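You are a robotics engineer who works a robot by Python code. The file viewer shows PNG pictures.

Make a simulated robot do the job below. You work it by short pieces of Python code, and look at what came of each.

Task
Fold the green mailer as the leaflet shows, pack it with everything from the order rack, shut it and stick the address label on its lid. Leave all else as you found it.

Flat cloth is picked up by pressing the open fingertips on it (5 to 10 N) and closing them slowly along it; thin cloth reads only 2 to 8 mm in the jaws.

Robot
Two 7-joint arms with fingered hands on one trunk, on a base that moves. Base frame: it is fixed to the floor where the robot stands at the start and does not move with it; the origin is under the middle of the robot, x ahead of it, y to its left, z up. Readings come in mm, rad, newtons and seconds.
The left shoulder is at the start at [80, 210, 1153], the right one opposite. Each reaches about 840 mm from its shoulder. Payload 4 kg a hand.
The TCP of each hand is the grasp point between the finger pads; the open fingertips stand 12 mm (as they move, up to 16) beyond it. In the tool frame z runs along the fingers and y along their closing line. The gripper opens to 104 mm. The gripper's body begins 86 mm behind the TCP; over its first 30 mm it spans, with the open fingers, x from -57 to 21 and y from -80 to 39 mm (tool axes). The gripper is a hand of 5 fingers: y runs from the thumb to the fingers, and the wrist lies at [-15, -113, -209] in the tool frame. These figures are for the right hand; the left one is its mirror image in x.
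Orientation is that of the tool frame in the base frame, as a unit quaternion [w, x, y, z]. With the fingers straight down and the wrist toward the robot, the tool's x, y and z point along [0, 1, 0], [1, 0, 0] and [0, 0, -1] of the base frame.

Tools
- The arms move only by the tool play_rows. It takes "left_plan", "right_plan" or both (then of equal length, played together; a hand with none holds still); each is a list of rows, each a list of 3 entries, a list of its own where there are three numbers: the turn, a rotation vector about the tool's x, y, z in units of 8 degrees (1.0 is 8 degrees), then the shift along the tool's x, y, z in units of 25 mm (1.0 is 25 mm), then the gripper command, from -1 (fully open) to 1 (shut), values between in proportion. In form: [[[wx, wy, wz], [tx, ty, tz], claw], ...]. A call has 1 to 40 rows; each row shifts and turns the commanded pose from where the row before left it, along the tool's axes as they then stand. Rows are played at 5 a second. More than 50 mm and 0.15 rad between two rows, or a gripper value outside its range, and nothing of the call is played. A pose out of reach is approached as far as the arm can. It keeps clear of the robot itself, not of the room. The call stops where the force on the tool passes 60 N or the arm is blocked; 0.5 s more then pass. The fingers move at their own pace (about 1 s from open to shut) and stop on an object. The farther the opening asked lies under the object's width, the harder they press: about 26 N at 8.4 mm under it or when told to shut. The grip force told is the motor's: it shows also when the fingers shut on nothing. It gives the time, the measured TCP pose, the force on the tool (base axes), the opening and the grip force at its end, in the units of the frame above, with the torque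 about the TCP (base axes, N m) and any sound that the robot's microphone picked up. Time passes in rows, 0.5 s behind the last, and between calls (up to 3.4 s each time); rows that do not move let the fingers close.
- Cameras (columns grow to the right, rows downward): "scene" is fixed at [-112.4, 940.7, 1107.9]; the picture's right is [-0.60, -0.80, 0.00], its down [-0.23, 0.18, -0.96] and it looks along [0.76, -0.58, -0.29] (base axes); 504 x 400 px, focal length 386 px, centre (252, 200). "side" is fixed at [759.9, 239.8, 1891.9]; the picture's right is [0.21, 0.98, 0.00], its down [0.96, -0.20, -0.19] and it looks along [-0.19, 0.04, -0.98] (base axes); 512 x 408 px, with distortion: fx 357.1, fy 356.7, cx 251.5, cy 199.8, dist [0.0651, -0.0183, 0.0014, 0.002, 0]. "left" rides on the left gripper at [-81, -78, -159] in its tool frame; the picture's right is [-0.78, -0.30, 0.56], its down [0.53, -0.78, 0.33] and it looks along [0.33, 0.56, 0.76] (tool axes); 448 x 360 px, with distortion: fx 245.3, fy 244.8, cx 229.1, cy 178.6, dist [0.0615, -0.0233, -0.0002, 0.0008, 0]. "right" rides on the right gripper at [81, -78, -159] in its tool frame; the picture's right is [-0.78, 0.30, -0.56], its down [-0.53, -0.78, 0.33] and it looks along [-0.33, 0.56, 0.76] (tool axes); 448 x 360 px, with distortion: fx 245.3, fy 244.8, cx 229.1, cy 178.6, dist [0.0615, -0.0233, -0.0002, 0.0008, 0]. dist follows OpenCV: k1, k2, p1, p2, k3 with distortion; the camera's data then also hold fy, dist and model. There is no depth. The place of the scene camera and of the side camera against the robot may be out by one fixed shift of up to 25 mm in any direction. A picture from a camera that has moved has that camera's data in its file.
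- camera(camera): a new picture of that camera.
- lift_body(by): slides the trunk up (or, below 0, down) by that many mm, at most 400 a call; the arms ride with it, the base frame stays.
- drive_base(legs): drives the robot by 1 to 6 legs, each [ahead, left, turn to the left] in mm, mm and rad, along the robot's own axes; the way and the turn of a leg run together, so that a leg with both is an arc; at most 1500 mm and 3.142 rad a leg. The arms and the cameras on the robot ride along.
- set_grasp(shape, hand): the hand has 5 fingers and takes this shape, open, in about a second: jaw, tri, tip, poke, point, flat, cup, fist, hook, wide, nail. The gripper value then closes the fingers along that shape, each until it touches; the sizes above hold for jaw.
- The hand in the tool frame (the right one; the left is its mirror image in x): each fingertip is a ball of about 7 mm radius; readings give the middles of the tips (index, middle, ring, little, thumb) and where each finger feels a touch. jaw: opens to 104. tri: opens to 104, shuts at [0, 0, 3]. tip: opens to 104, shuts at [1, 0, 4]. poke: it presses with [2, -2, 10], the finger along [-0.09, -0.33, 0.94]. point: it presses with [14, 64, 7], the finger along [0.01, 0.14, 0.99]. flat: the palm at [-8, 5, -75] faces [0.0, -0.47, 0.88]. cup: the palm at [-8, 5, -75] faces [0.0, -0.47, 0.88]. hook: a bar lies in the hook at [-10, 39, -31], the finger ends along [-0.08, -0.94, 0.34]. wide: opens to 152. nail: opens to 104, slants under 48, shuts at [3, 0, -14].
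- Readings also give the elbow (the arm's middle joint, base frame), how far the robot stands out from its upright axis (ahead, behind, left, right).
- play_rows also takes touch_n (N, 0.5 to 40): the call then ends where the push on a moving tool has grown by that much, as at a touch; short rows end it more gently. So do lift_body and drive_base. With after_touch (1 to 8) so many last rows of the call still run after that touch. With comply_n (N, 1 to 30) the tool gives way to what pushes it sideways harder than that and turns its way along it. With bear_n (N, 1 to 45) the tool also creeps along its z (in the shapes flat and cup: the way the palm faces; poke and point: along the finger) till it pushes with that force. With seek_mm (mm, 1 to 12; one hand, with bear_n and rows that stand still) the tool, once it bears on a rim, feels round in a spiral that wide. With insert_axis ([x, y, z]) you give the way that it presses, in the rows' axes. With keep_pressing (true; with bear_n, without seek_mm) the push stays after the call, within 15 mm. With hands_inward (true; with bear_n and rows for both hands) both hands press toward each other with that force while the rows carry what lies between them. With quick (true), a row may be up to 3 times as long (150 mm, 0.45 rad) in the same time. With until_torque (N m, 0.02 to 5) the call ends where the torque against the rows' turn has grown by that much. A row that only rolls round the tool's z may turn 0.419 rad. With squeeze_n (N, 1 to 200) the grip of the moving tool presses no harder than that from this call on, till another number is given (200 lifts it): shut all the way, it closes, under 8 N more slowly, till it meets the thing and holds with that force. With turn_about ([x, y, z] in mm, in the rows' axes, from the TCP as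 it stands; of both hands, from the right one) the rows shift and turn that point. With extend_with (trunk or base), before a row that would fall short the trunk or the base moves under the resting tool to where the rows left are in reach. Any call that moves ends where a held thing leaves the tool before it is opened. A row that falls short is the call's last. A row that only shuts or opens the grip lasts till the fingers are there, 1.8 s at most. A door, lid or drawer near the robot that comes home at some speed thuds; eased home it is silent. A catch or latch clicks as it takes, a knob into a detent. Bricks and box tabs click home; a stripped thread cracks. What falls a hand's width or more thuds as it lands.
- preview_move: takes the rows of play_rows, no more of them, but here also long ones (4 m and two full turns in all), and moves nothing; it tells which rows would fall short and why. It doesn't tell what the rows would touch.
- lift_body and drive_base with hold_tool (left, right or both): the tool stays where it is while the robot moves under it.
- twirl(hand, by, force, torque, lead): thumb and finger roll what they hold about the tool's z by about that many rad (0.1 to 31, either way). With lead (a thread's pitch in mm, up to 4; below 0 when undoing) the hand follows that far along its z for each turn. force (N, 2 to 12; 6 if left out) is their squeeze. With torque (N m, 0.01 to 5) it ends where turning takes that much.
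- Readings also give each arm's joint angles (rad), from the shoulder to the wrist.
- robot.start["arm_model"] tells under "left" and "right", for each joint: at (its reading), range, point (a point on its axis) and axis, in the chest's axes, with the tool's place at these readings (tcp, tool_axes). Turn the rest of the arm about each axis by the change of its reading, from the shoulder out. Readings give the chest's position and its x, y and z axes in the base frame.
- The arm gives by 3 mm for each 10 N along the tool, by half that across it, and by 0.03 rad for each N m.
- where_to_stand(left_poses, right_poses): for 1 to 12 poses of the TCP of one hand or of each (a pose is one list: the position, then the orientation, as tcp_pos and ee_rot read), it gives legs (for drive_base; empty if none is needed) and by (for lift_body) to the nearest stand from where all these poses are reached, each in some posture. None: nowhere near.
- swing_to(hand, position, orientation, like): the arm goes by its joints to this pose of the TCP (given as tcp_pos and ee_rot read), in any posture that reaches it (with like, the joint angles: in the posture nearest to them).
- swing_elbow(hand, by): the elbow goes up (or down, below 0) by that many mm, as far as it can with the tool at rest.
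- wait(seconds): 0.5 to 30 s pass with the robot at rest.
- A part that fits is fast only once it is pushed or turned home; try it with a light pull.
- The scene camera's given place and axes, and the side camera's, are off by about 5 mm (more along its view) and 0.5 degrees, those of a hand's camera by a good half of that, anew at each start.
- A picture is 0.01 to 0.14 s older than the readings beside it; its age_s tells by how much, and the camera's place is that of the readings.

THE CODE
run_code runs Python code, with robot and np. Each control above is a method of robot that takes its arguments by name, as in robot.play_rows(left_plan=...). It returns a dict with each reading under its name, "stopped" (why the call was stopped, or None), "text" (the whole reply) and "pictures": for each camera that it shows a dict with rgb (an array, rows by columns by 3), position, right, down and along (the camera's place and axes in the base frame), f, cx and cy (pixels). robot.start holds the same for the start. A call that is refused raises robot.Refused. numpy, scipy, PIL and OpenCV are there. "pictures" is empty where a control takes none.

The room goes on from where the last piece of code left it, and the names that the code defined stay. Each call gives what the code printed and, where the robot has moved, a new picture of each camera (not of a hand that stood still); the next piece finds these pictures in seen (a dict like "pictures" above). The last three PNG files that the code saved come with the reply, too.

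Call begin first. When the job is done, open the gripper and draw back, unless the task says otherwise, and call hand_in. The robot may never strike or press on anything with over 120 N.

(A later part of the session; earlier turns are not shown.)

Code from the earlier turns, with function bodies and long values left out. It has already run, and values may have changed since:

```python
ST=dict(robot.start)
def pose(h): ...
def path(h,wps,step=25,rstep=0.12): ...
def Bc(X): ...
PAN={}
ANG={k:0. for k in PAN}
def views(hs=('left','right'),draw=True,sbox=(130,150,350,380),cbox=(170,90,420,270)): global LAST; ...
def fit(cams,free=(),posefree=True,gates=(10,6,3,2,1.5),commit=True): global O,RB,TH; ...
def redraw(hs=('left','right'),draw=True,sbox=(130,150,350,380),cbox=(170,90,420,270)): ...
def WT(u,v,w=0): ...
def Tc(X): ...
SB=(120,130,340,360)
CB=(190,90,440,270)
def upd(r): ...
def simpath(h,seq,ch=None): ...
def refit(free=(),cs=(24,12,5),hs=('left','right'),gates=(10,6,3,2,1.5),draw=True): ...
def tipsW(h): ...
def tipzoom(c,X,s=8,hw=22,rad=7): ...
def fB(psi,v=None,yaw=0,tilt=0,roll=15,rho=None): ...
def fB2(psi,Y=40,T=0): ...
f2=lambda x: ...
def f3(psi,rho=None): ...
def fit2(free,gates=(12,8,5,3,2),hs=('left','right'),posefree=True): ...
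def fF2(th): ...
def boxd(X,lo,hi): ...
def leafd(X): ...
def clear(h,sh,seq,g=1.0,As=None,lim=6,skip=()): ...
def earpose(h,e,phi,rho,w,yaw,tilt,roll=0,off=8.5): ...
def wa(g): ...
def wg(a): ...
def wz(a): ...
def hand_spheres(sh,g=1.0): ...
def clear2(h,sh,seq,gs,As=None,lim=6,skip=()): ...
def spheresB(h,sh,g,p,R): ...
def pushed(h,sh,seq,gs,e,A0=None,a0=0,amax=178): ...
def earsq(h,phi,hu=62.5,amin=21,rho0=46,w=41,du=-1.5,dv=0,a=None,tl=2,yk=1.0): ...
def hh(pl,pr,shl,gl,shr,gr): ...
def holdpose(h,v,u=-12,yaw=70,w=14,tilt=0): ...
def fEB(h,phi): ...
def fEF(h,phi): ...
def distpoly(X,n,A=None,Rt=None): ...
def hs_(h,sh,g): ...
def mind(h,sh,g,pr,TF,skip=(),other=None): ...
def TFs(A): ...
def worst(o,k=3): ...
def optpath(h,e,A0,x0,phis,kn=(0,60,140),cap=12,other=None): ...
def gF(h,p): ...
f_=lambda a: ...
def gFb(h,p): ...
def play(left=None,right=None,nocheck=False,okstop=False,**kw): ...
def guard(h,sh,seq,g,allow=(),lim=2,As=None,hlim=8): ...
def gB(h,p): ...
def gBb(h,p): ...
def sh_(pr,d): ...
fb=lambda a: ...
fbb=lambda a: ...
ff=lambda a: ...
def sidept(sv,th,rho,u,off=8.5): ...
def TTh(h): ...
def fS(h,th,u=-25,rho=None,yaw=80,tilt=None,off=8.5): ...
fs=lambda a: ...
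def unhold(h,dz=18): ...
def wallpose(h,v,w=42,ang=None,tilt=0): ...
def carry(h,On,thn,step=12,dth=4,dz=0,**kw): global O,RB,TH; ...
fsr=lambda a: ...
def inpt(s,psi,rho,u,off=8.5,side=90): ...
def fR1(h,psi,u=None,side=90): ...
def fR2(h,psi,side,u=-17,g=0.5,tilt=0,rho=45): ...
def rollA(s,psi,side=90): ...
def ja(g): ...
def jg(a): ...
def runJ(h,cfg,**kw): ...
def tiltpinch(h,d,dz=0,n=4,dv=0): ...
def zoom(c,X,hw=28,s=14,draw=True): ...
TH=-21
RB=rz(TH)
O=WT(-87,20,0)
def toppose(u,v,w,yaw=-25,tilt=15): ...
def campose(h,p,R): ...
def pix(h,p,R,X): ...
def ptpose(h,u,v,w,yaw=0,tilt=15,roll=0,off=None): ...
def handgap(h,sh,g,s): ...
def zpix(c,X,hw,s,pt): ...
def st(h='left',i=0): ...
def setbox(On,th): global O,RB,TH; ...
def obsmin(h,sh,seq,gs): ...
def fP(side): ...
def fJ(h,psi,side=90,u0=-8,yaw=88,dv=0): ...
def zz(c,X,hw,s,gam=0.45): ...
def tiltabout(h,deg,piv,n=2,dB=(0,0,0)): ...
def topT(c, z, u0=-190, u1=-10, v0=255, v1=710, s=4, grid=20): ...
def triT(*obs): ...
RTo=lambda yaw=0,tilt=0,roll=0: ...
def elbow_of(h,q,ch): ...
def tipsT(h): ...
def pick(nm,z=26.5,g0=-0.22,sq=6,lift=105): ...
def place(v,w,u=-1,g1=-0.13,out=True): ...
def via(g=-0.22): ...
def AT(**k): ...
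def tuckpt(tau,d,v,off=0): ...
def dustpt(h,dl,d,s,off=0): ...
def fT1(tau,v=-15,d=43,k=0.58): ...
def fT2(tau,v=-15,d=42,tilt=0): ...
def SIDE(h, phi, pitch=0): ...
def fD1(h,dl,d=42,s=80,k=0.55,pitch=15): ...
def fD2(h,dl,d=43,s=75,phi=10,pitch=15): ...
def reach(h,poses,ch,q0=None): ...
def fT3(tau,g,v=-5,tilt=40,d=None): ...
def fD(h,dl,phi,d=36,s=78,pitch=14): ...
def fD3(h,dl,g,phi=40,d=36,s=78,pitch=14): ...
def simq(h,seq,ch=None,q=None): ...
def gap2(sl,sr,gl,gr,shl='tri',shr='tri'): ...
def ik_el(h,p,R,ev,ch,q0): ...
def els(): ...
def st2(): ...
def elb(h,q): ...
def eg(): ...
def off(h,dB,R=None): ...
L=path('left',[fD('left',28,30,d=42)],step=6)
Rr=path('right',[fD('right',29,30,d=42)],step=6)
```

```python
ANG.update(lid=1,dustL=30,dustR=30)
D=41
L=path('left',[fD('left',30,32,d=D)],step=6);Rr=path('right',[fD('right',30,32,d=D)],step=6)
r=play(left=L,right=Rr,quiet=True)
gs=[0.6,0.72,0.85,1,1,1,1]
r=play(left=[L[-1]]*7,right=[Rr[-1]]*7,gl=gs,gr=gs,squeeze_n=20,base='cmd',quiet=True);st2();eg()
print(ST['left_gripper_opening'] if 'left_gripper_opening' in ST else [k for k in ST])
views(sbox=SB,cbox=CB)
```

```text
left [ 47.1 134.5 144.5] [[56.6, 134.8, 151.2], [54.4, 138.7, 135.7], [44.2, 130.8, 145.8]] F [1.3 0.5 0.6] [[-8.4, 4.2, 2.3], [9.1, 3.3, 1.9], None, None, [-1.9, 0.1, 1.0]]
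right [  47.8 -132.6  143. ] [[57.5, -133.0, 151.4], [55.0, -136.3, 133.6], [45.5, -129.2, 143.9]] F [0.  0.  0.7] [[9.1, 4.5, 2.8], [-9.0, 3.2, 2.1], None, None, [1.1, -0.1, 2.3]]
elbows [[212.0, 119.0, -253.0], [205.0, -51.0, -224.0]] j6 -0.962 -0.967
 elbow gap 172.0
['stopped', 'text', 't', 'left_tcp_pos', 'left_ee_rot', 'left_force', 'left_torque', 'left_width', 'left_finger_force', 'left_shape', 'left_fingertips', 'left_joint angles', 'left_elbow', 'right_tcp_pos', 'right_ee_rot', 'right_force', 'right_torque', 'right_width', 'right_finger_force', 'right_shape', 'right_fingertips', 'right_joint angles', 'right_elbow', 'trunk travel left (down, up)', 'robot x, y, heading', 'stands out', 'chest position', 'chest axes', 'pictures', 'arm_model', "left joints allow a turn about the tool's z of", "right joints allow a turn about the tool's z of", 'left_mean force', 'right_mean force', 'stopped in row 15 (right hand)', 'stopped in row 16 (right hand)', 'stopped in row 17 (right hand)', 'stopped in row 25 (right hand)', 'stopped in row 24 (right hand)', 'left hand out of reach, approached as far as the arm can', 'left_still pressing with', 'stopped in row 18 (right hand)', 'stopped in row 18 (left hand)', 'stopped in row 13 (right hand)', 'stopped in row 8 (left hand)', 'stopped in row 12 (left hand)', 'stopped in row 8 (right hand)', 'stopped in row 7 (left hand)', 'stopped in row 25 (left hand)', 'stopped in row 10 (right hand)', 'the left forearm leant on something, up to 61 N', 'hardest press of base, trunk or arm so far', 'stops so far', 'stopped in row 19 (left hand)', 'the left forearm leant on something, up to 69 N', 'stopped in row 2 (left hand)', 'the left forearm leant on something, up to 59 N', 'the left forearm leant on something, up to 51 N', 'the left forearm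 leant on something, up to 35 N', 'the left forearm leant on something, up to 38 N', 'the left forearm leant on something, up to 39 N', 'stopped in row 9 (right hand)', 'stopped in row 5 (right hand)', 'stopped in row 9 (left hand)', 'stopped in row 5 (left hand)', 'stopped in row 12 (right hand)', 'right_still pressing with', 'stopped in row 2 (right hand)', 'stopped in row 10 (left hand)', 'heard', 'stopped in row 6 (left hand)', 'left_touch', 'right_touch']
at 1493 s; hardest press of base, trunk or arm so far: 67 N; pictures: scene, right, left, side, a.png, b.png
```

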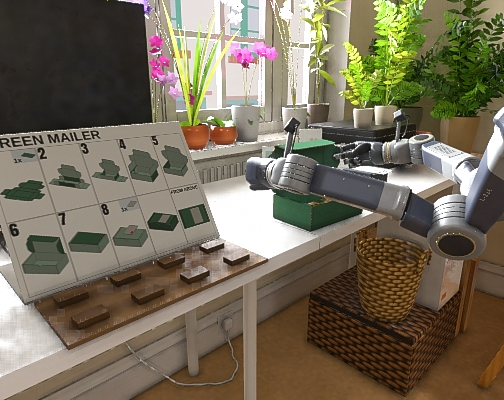

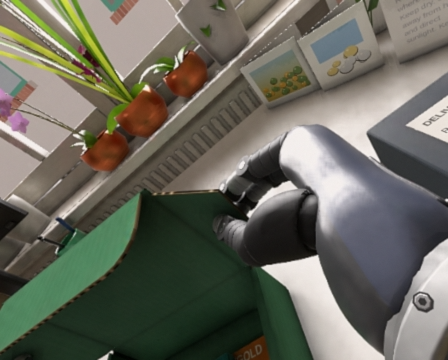

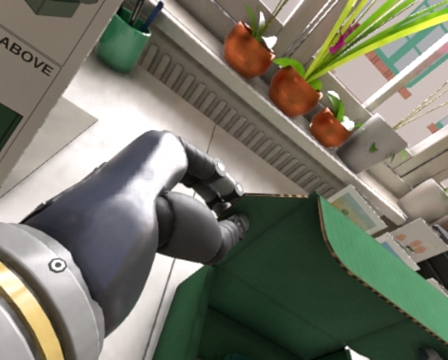

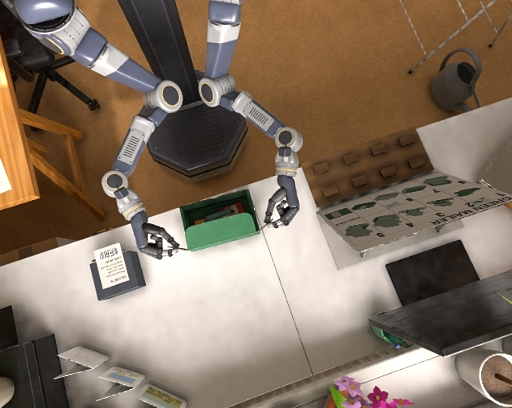

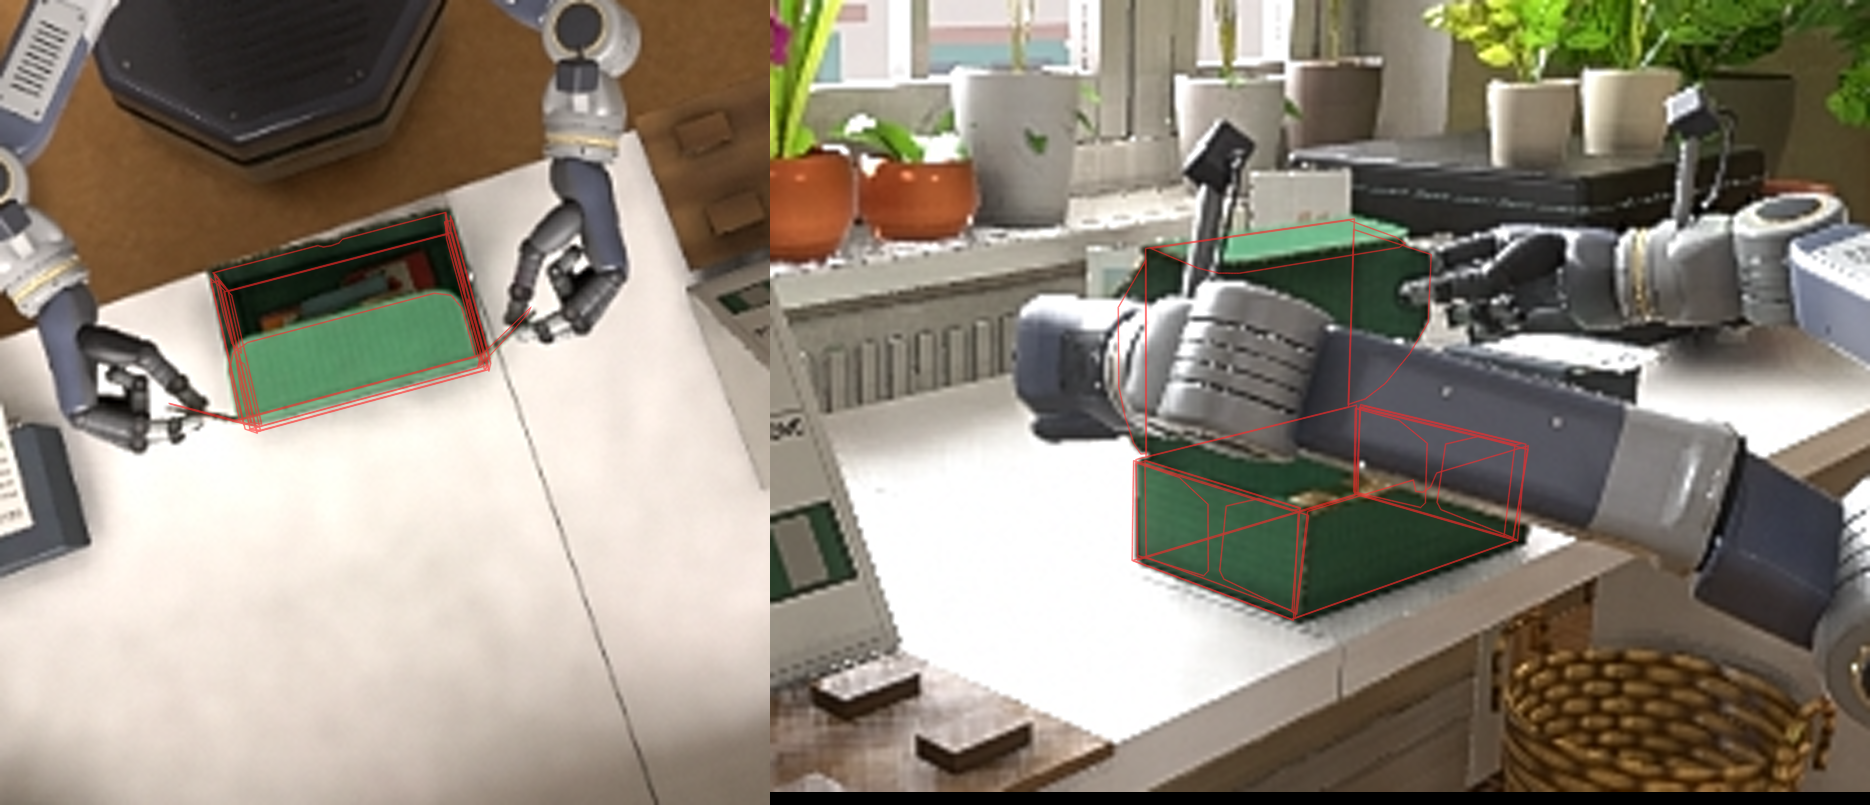

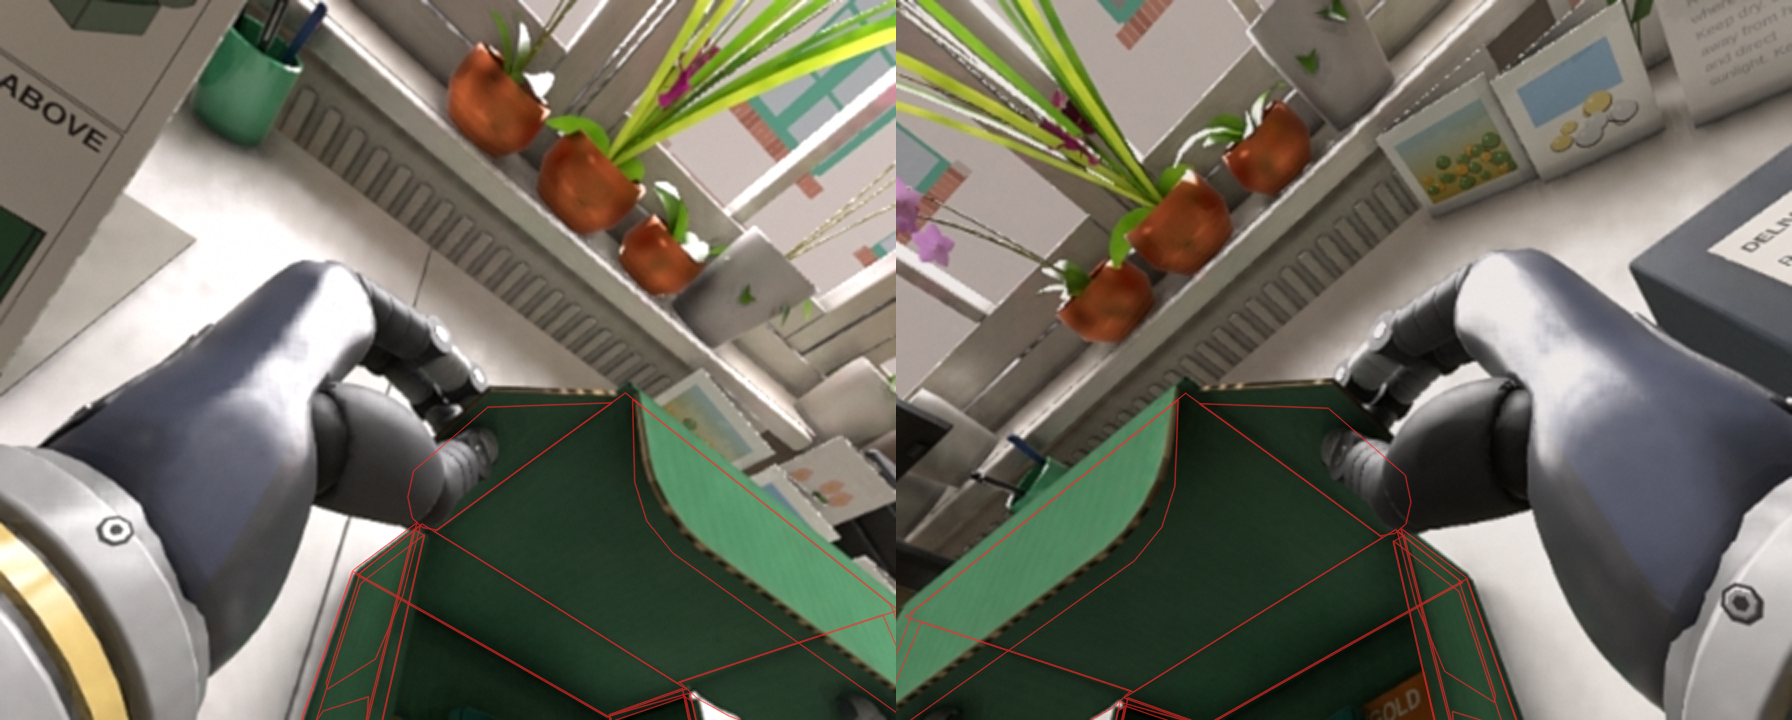

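```python
O0,TH0=O.copy(),TH;O1=WT(-38,-23,0);O1[2]=734.4;L=[];Rr=[]
for k in np.linspace(0,1,11)[1:]:
    setbox(O0+(O1-O0)*k,TH0+(7-TH0)*k);L.append(fD('left',30,32,d=D));Rr.append(fD('right',30,32,d=D))
print(obsmin('left','tri',L,[1]*10),obsmin('right','tri',Rr,[1]*10))
r=play(left=L,right=Rr,base='cmd',quiet=True);st2();eg()
r=upd(robot.swing_elbow(hand='right',by=-45));print(r['text'][:300]);eg()
r=upd(robot.swing_elbow(hand='left',by=-20));eg();st2()
views(sbox=SB,cbox=CB)
```

```text
{'table': (107, 'f3'), 'label': (407, 'thumbtip'), 'rack': (78, 'wrist'), 'leaflet': (34, 'palm')} {'table': (107, 'f3'), 'label': (61, 'palm'), 'rack': (410, 'thumbtip'), 'leaflet': (390, 'thumbtip')}
left [ 47.  134.4 145.3] [[56.6, 134.7, 152.0], [54.3, 138.7, 136.5], [44.2, 130.7, 146.6]] F [-1.1 -0.1  0.1] [[-7.8, 3.4, 3.7], [8.8, 3.2, 2.5], None, None, [-0.5, 0.4, 1.1]]
right [  48.  -132.5  144.2] [[56.8, -132.1, 150.4], [55.5, -135.7, 134.5], [45.6, -129.5, 144.6]] F [0.9 0.6 1.7] [[7.0, 4.0, 3.3], [-9.6, 2.6, 2.9], None, None, [0.3, 0.6, 2.0]]
elbows [[152.0, 120.0, -275.0], [208.0, -64.0, -229.0]] j6 -0.846 -1.133
 elbow gap 198.0
t: 1496.4
left_tcp_pos: [592.3, 300.4, 879.8]
left_ee_rot: [0.552, 0.34, 0.713, -0.267]
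left_force: [-0.5, -0.1, -0.7]
left_torque: [0.04, 0.0, 0.02]
left_width: 6.2
left_finger_force: 20.0
left_shape: tri
left_fingertips: [[-7.7, 8.2, 3.0], [8.4, 8.5, 2.4], [25.1, -4.9, -65.3], [37.1, -6.5, -70.9],
elbows [[151.0, 120.0, -276.0], [175.0, -122.0, -270.0]] j6 -0.846 -0.984
 elbow gap 244.0
elbows [[144.0, 177.0, -295.0], [175.0, -122.0, -270.0]] j6 -0.737 -0.983
 elbow gap 302.0
left [ 47.1 134.5 145.1] [[56.7, 134.8, 151.8], [54.5, 138.8, 136.3], [44.3, 130.8, 146.4]] F [0.  0.3 0.2] [[-8.1, 4.1, 2.6], [8.8, 2.9, 2.0], None, None, [-0.7, 0.7, 1.0]]
right [  48.2 -132.8  143.8] [[56.2, -133.3, 149.9], [54.3, -136.3, 133.1], [44.5, -129.6, 143.2]] F [0.6 0.  1.3] [[6.6, 2.6, 2.0], [-9.5, 3.4, 2.2], None, None, [-0.4, 0.1, 2.2]]
at 1498 s; hardest press of base, trunk or arm so far: 67 N; pictures: scene, right, left, side, a.png, b.png
```

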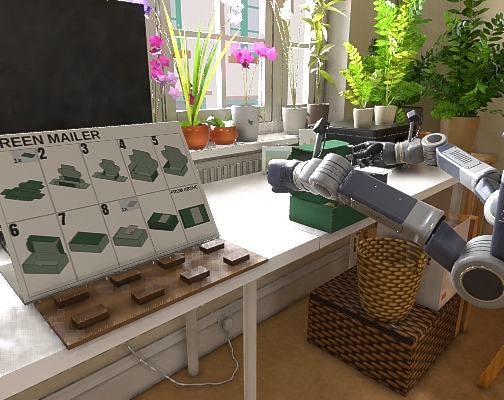

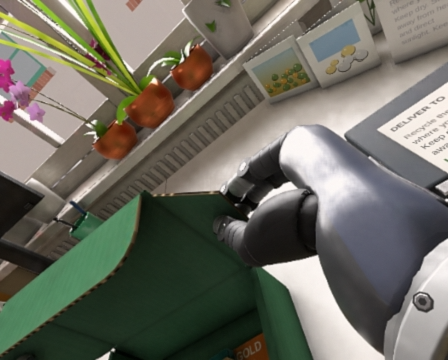

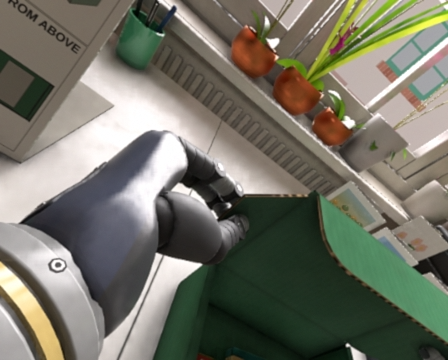

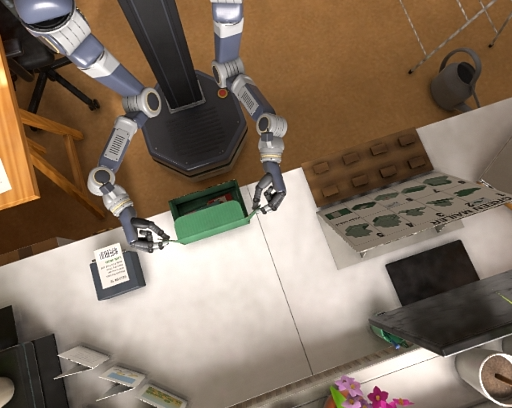

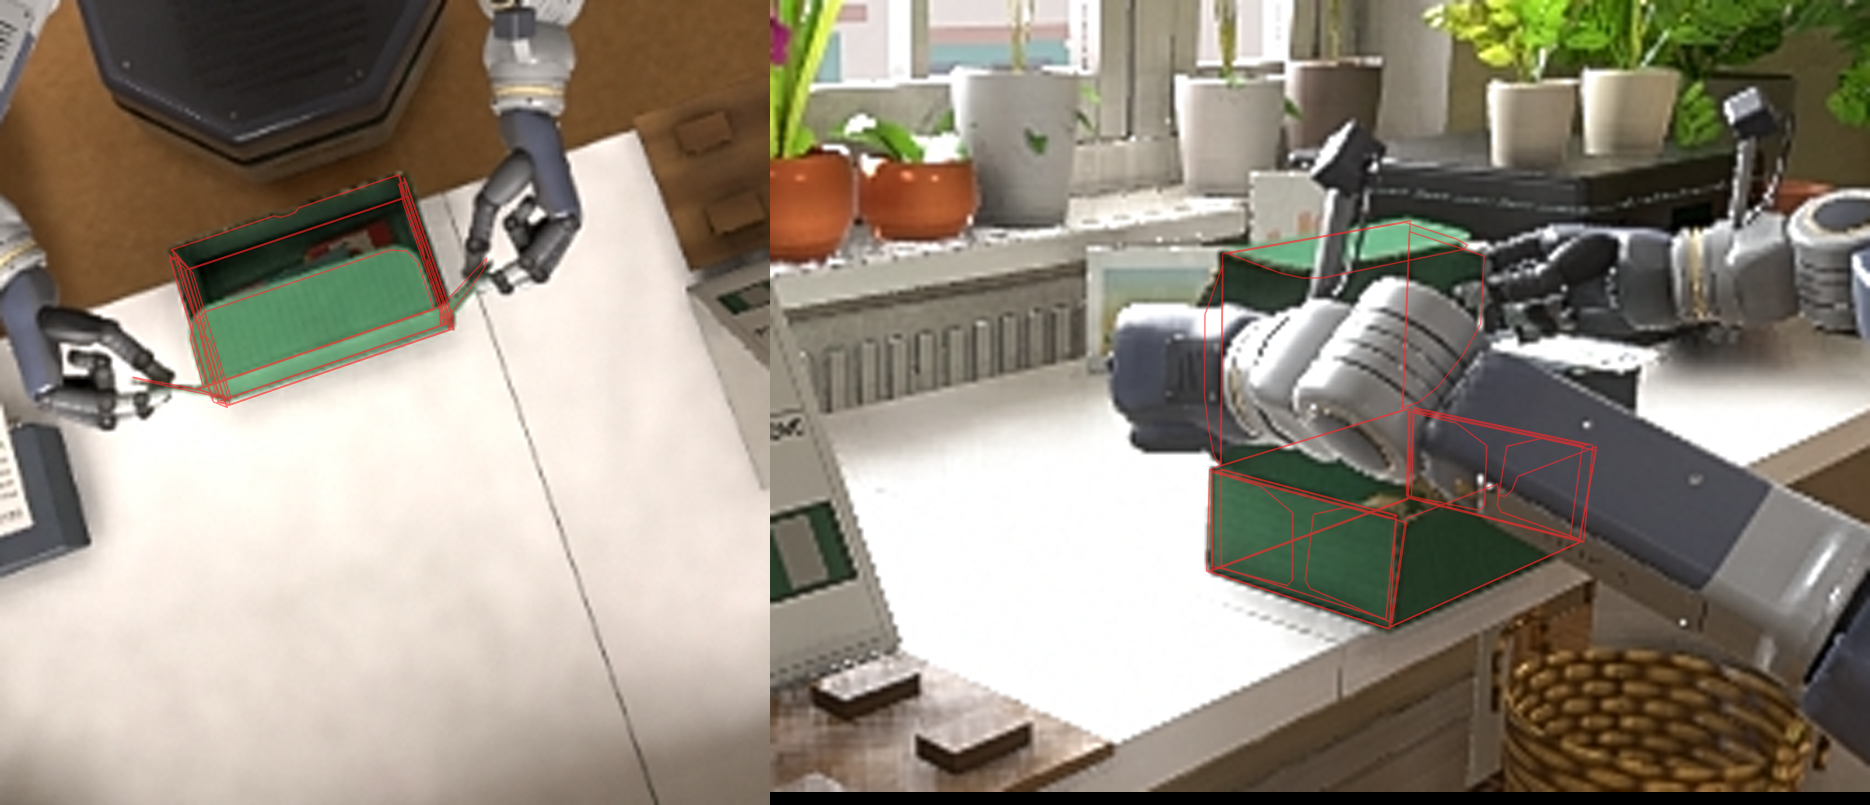

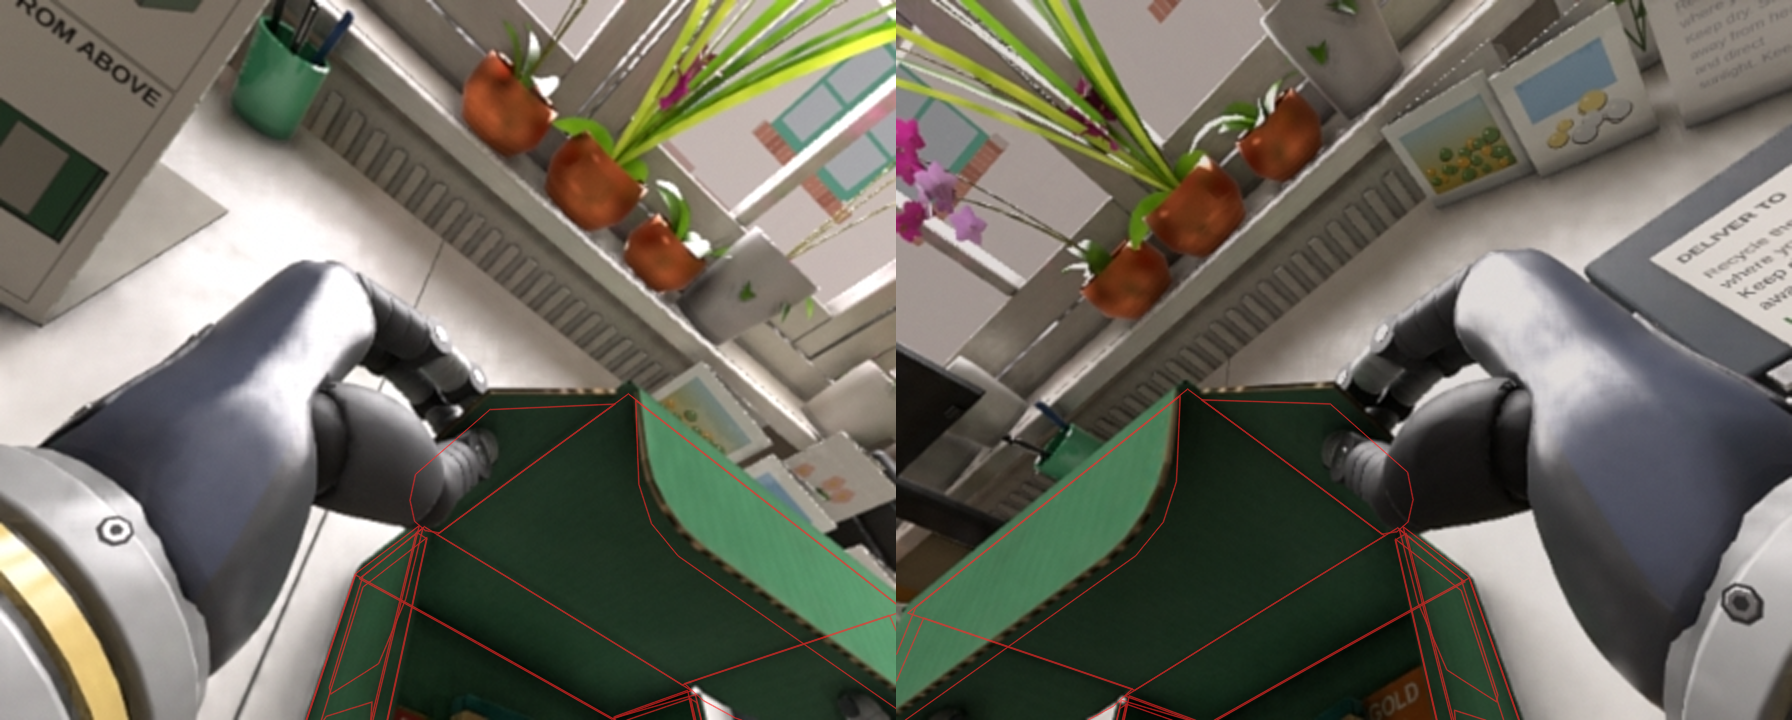

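```python
print(O,Tc(O),O1,O0,Tc(O0))
```

```text
[561.62 161.33 734.4 ] [-38. -23.   0.] [561.62 161.33 734.4 ] [596.53 188.79 734.4 ] [0. 0. 0.]
at 1498 s; hardest press of base, trunk or arm so far: 67 N; pictures: none, as the robot has not moved
```

```python
import types
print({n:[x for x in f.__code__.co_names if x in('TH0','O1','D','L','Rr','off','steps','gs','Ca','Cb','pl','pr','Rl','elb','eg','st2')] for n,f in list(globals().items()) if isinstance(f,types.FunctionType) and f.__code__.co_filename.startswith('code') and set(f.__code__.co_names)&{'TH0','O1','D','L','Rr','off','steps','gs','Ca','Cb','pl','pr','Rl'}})
O0=np.array([668.9,225.8,734.4]);TH0=7.0
print(Tc([596.53,188.79,734.4]),Tc([632.66,198.59,734.4]),'now',Tc(O))
Oa=O.copy();Ob=WT(-36,-23,0);L=[];Rr=[]
for k in np.linspace(0,1,19)[1:]:
    setbox(Oa+(Ob-Oa)*k,7);L.append(fD('left',30,32,d=D));Rr.append(fD('right',30,32,d=D))
print(O,obsmin('left','tri',L,[1]*18),obsmin('right','tri',Rr,[1]*18))
assert np.linalg.norm(O[:2]-[636,198.6])<3
r=play(left=L,right=Rr,quiet=True);st2();eg()
views(sbox=SB,cbox=CB)
```

```text
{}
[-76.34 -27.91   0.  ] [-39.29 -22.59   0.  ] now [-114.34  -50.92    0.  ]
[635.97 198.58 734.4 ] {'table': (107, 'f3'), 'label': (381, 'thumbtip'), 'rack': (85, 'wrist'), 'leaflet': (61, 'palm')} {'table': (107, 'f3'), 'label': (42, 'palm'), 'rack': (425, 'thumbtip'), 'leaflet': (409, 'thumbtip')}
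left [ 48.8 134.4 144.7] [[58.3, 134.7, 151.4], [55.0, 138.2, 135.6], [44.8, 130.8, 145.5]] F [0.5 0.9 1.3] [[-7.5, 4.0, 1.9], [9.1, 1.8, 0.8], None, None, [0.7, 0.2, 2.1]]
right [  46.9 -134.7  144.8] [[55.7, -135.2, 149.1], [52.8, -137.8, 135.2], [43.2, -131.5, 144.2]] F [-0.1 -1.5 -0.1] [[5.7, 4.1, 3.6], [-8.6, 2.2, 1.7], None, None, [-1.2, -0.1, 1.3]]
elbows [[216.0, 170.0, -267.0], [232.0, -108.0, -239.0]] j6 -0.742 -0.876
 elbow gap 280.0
at 1502 s; hardest press of base, trunk or arm so far: 67 N; pictures: scene, right, left, side, a.png, b.png
```

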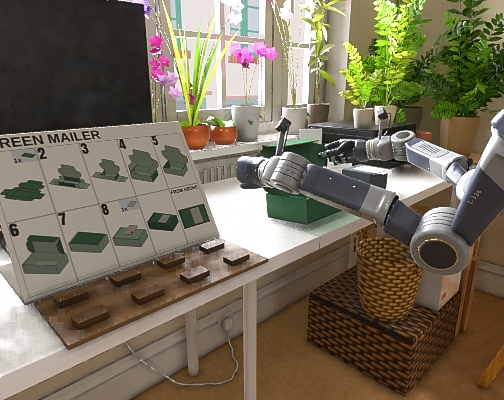

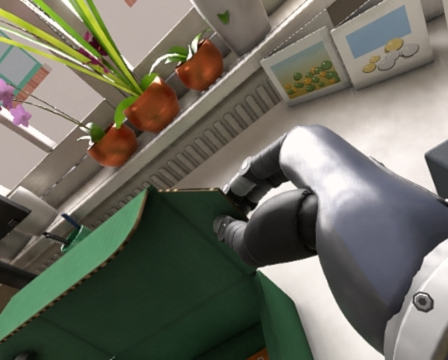

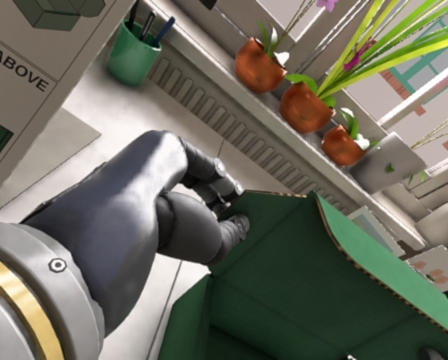

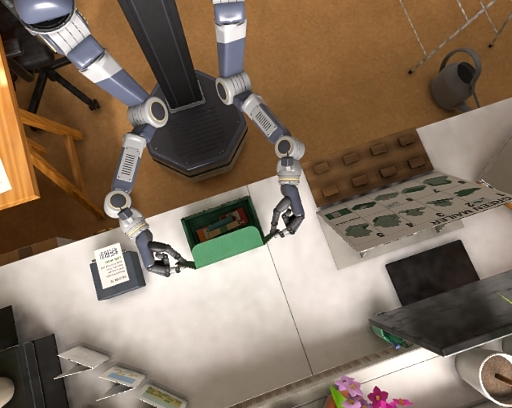

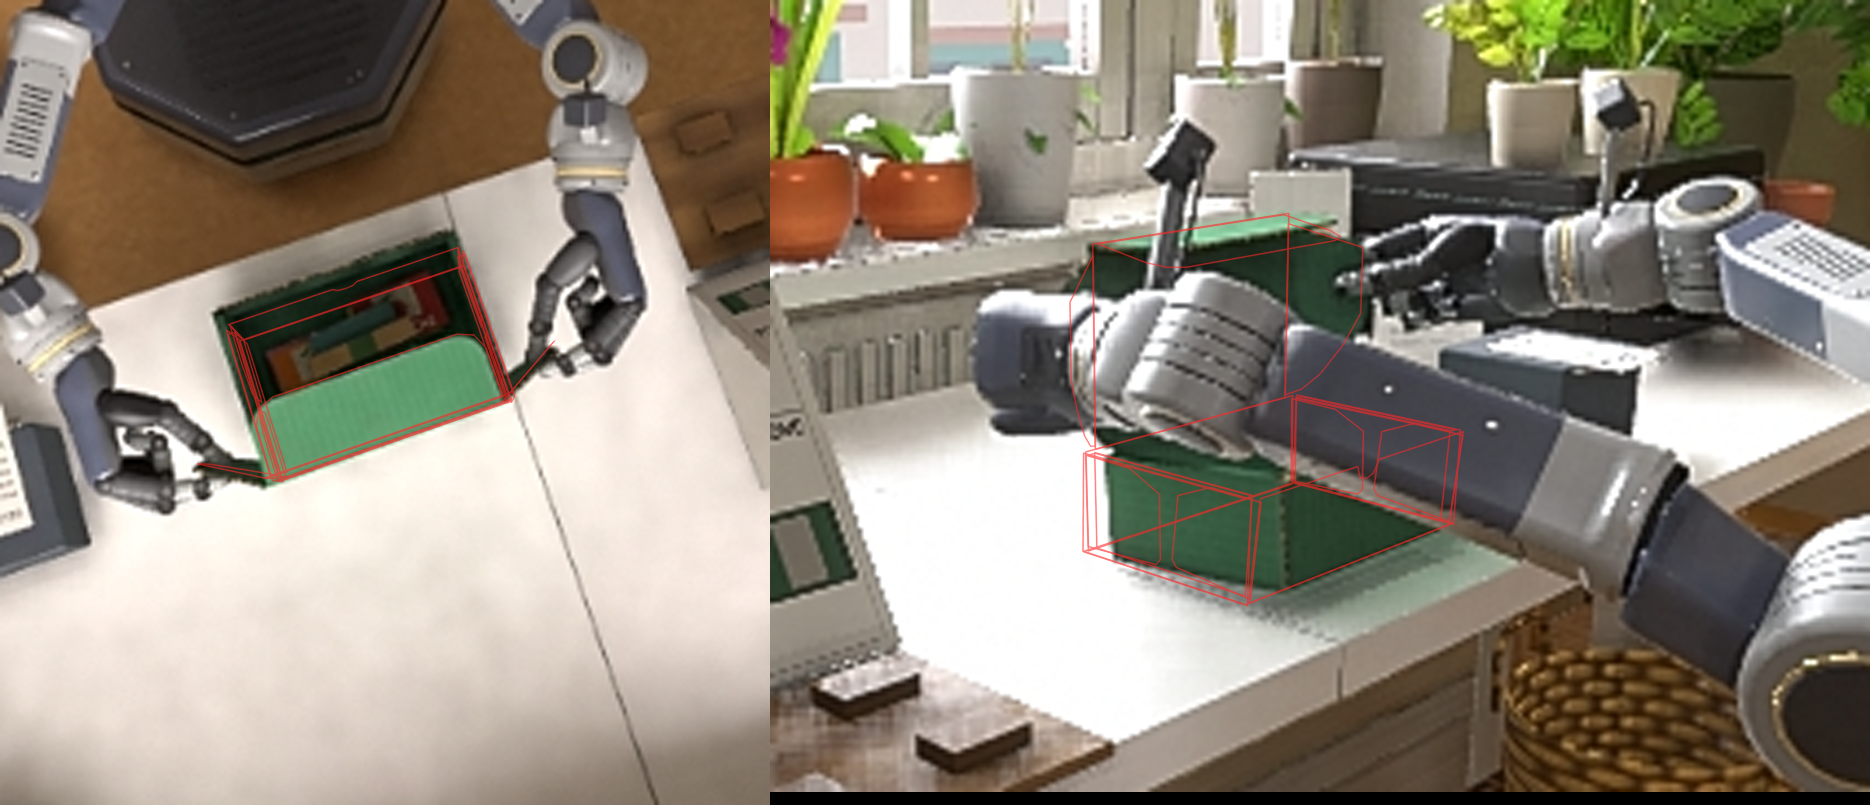

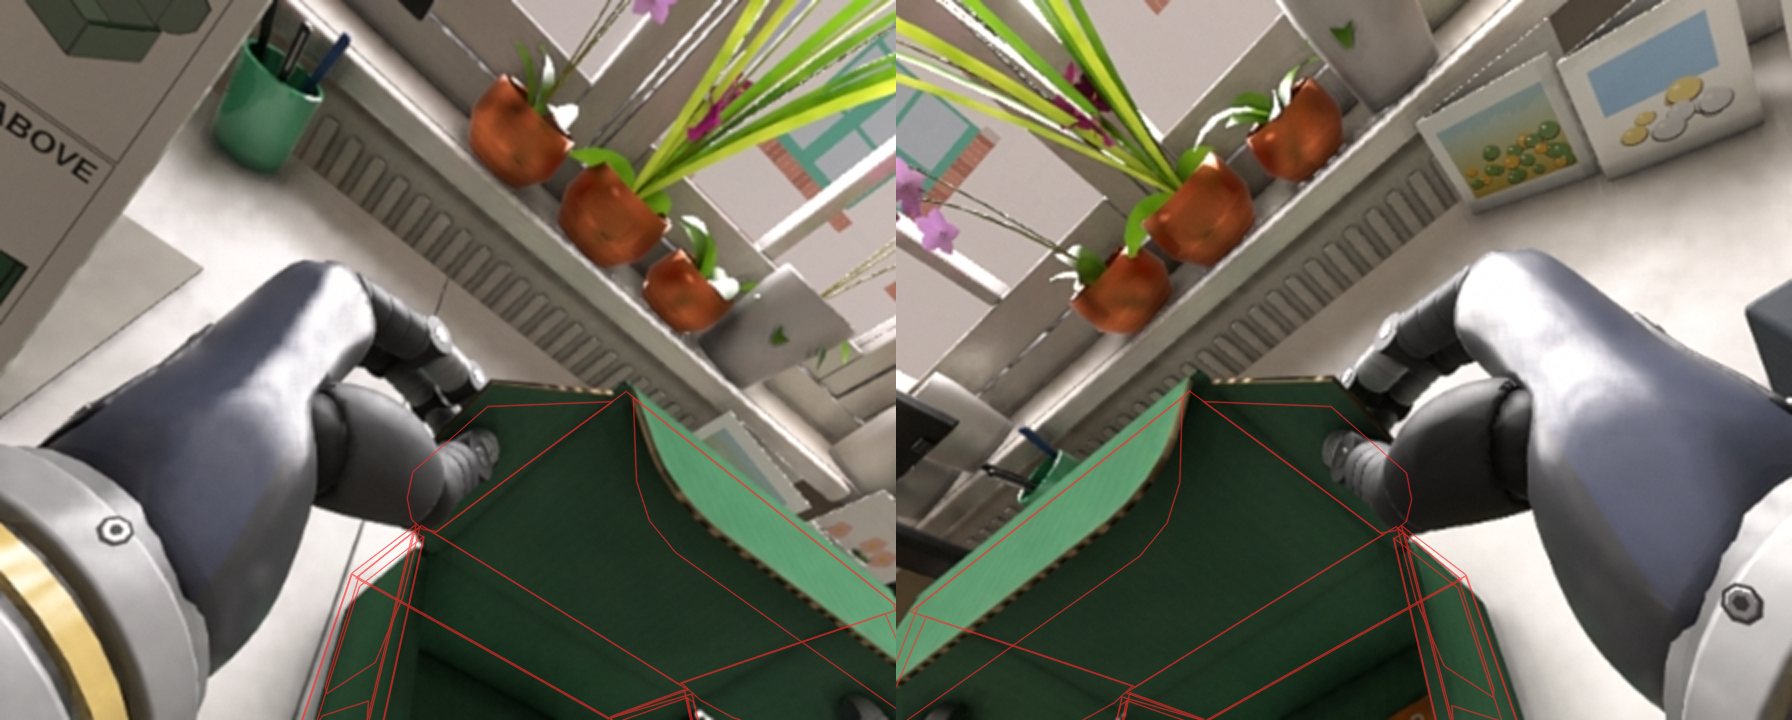

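```python
Oa=O.copy();Ob=WT(-52,-25,0);L=[];Rr=[]
for k in np.linspace(0,1,7)[1:]:
    setbox(Oa+(Ob-Oa)*k,7);L.append(fD('left',30,32,d=D));Rr.append(fD('right',30,32,d=D))
r=play(left=L,right=Rr,quiet=True);st2();eg()
ANG.update(lid=0,dustL=28,dustR=28)
views(sbox=SB,cbox=CB)
```

```text
left [ 46.2 132.7 145.8] [[55.7, 133.1, 152.5], [52.4, 136.6, 136.7], [42.6, 129.0, 145.6]] F [-0.9  1.5  1.1] [[-8.2, 3.3, 2.0], [8.7, 3.4, 1.8], None, None, [0.3, 0.2, 0.6]]
right [  48.5 -131.5  145.8] [[57.3, -132.1, 150.1], [54.5, -134.6, 136.1], [44.5, -128.5, 144.9]] F [ 0.2 -0.4  2. ] [[6.1, 3.4, 3.5], [-8.8, 3.6, 2.8], None, None, [-1.1, 0.4, 2.1]]
elbows [[201.0, 169.0, -271.0], [219.0, -110.0, -243.0]] j6 -0.747 -0.888
 elbow gap 281.0
at 1503 s; hardest press of base, trunk or arm so far: 67 N; pictures: scene, right, left, side, a.png, b.png
```

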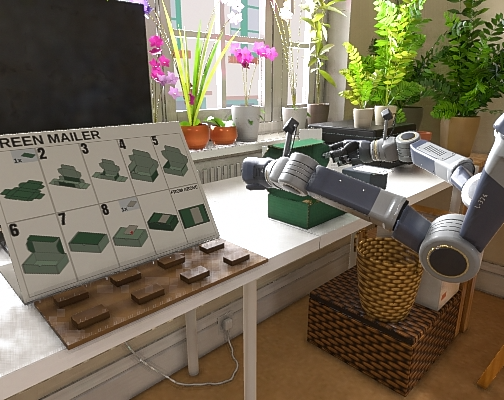

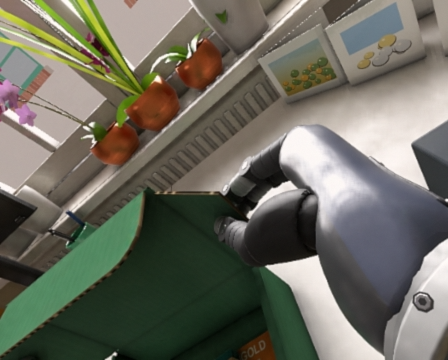

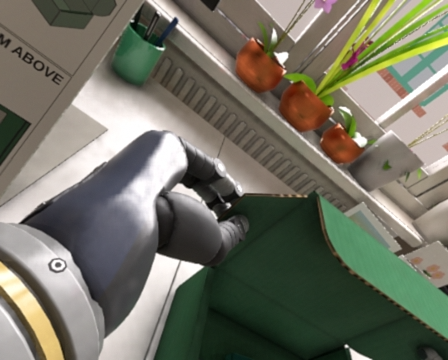

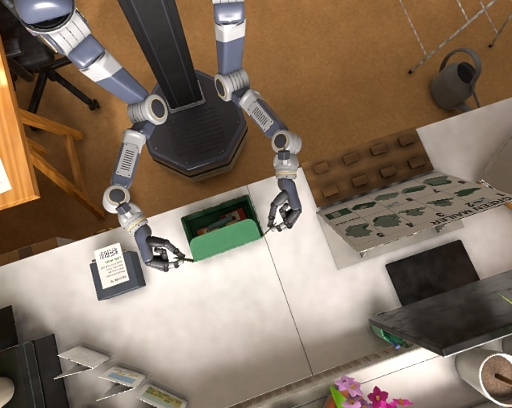

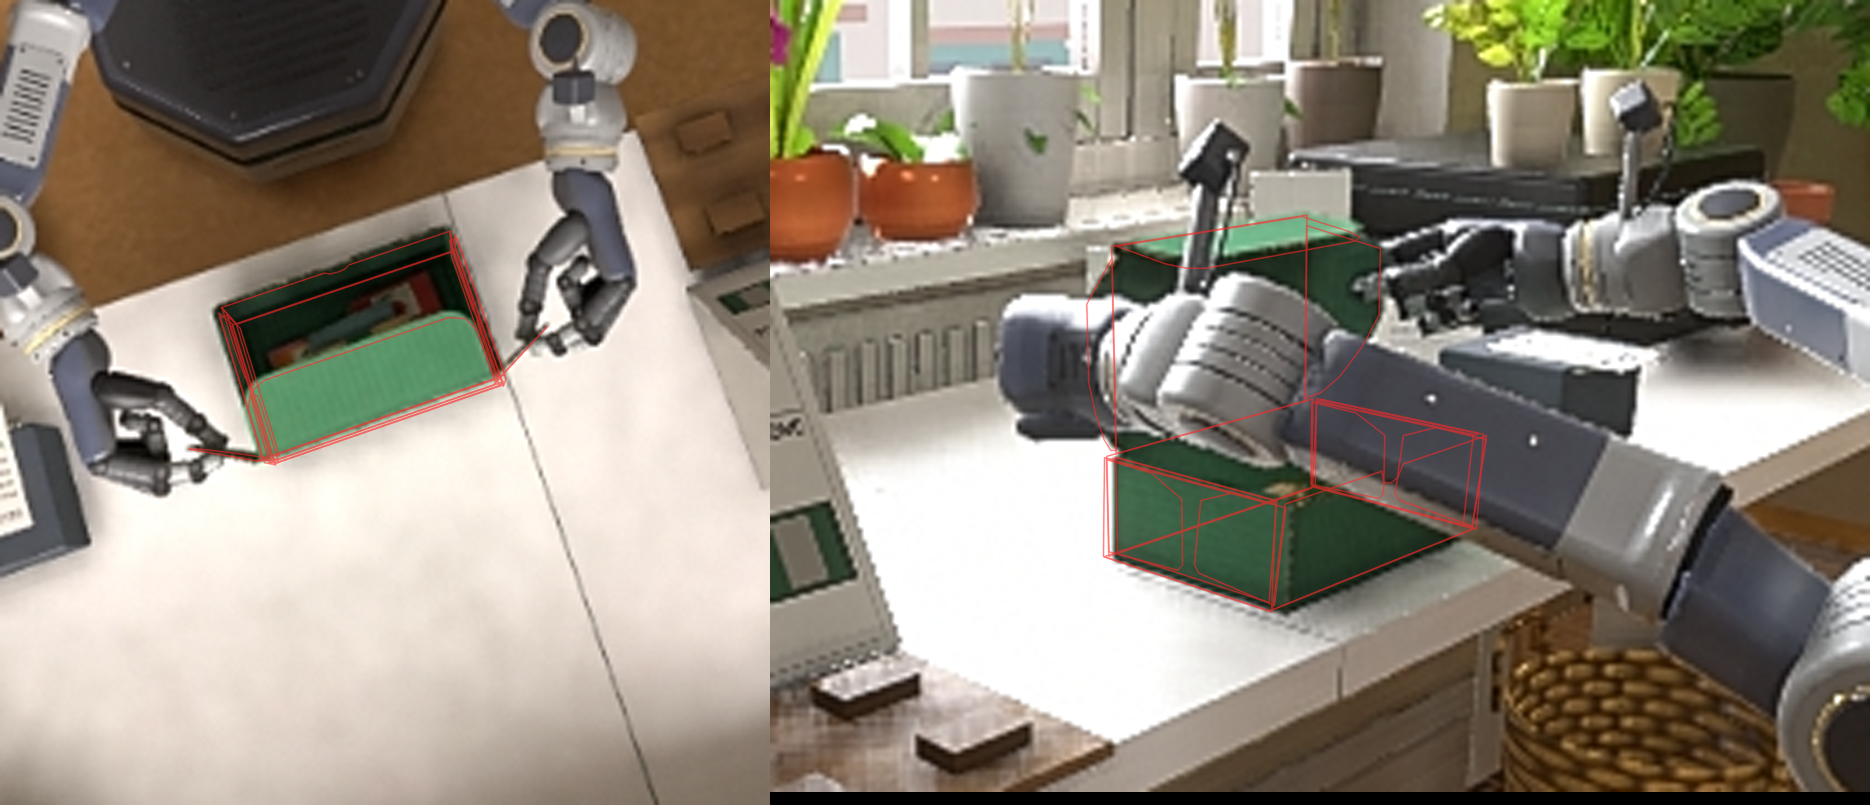

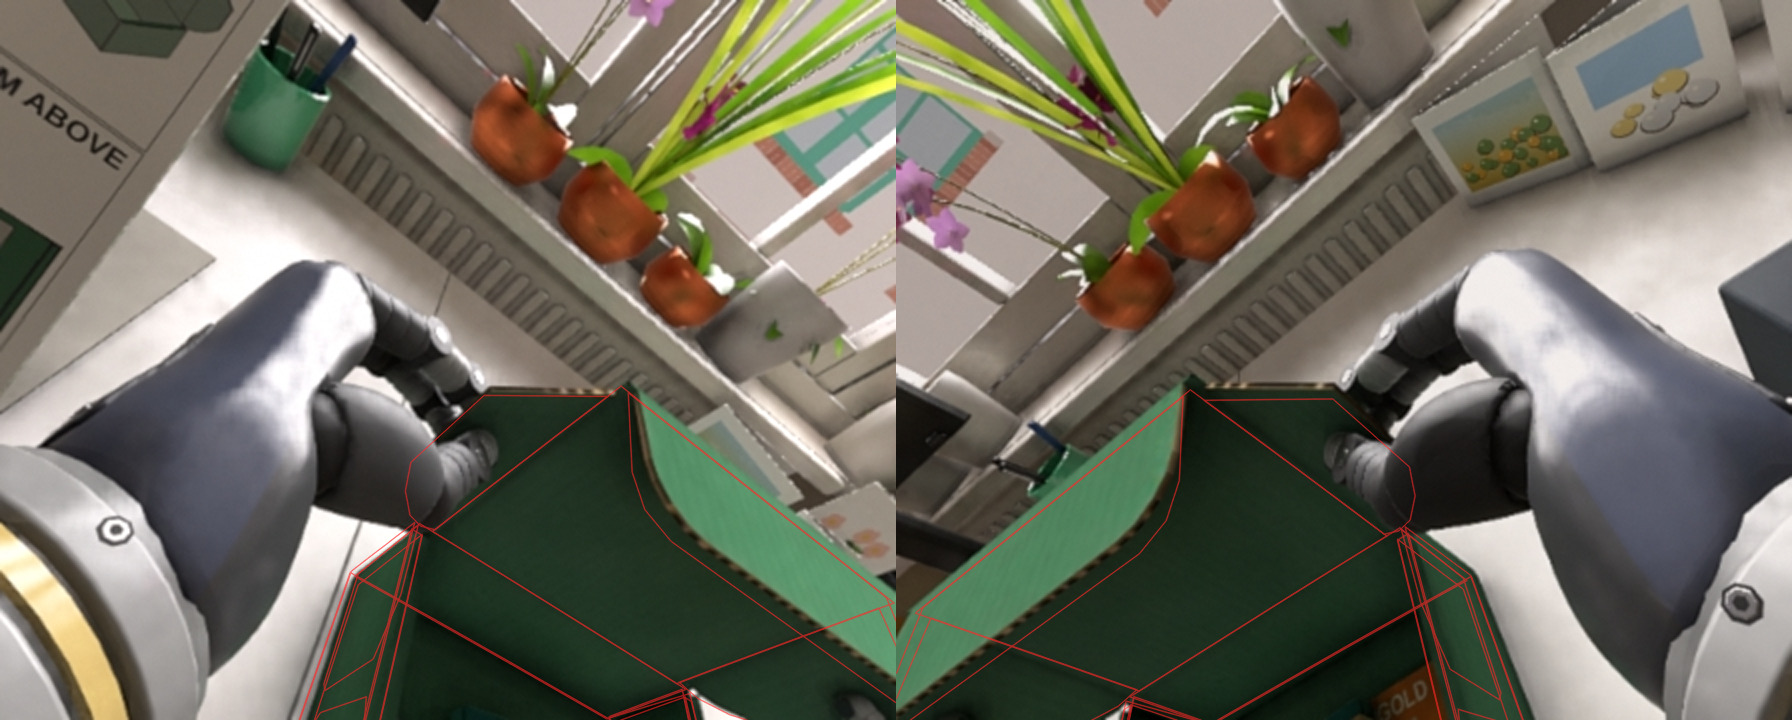

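```python
C4=[(32,37),(35,42),(39,46),(44,50),(50,53),(56,56),(62,58),(68,59),(74,60),(80,60),(86,60),(90,60)]
for h in('left','right'):
    seq=[fD(h,*c,d=D) for c in C4];As=[AT(dustL=c[0],dustR=c[0]) for c in C4]
    print(h,clear2(h,'tri',seq,[0.97]*len(seq),As,lim=12),simpath(h,seq),elb(h,simpath(h,seq)[3]))
C5=list(range(92,141,6))
for phi in(60,50,40):
  for h in('left','right'):
    seq=[fD3(h,d,0.6,phi=phi,d=38) for d in C5];As=[AT(dustL=d,dustR=d) for d in C5]
    print(phi,h,clear2(h,'tri',seq,[0.6]*len(seq),As,lim=12))
  for d in (92,116,140):
    n1,X1,r1=spheresB('left','tri',0.6,*fD3('left',d,0.6,phi=phi,d=38));i=(X1[:,1]-r1).argmin();print('  half gap',d,(X1[i,1]-r1[i]).round(),n1[i])
```

```text
left {('f0', 'dustL'): (11.4, 1), ('tip0', 'dustL'): (-3.0, 11), ('f1', 'dustL'): (11.5, 1), ('tip1', 'dustL'): (-0.8, 11), ('thumb', 'dustL'): (1.6, 11), ('thumbtip', 'dustL'): (-2.8, 11)} (np.float64(-0.4188591782002392), np.float64(0.8458202754073489), np.float64(0.13414897461561576), array([-1.02,  0.56,  1.04,  1.51, -0.67, -0.42,  1.59])) (array([ 142.,   72., -259.]), array([ 77., 210.,  70.]), array([ 429.,  100., -177.]))
right {('f0', 'dustR'): (11.4, 1), ('tip0', 'dustR'): (-3.0, 11), ('f1', 'dustR'): (11.5, 1), ('tip1', 'dustR'): (-0.8, 11), ('thumb', 'dustR'): (1.6, 11), ('thumbtip', 'dustR'): (-2.8, 11)} (np.float64(-0.2881695068674124), np.float64(0.7124902497773884), np.float64(0.17592547786890372), array([-1.16,  0.84,  1.48,  1.52, -0.2 , -0.29,  0.76])) (array([ 149.,    2., -201.]), array([  78., -210.,   70.]), array([ 429., -104., -177.]))
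60 left {('tip0', 'dustL'): (-2.1, 6), ('tip1', 'dustL'): (0.7, 0), ('thumbtip', 'dustL'): (8.5, 4), ('f0', 'dustL'): (11.6, 8)}
60 right {('tip0', 'dustR'): (-2.1, 6), ('tip1', 'dustR'): (0.7, 0), ('thumbtip', 'dustR'): (8.5, 4), ('f0', 'dustR'): (11.6, 8)}
  half gap 92 39.0 wrist
  half gap 116 23.0 wrist
  half gap 140 8.0 wrist
50 left {('tip0', 'dustL'): (-2.1, 3), ('tip1', 'dustL'): (1.0, 0), ('thumbtip', 'dustL'): (8.5, 3), ('f0', 'dustL'): (9.9, 8)}
50 right {('tip0', 'dustR'): (-2.1, 3), ('tip1', 'dustR'): (1.0, 0), ('thumbtip', 'dustR'): (8.5, 3), ('f0', 'dustR'): (9.9, 8)}
  half gap 92 68.0 thumbtip
  half gap 116 52.0 thumbtip
  half gap 140 38.0 thumbtip
40 left {('tip0', 'dustL'): (-2.2, 2), ('tip1', 'dustL'): (1.3, 0), ('thumbtip', 'dustL'): (8.5, 1), ('f0', 'dustL'): (7.8, 8), ('f1', 'dustL'): (11.5, 8)}
40 right {('tip0', 'dustR'): (-2.2, 2), ('tip1', 'dustR'): (1.3, 0), ('thumbtip', 'dustR'): (8.5, 1), ('f0', 'dustR'): (7.8, 8), ('f1', 'dustR'): (11.5, 8)}
  half gap 92 73.0 thumbtip
  half gap 116 57.0 thumbtip
  half gap 140 42.0 thumbtip
at 1503 s; hardest press of base, trunk or arm so far: 67 N; pictures: none, as the robot has not moved
```

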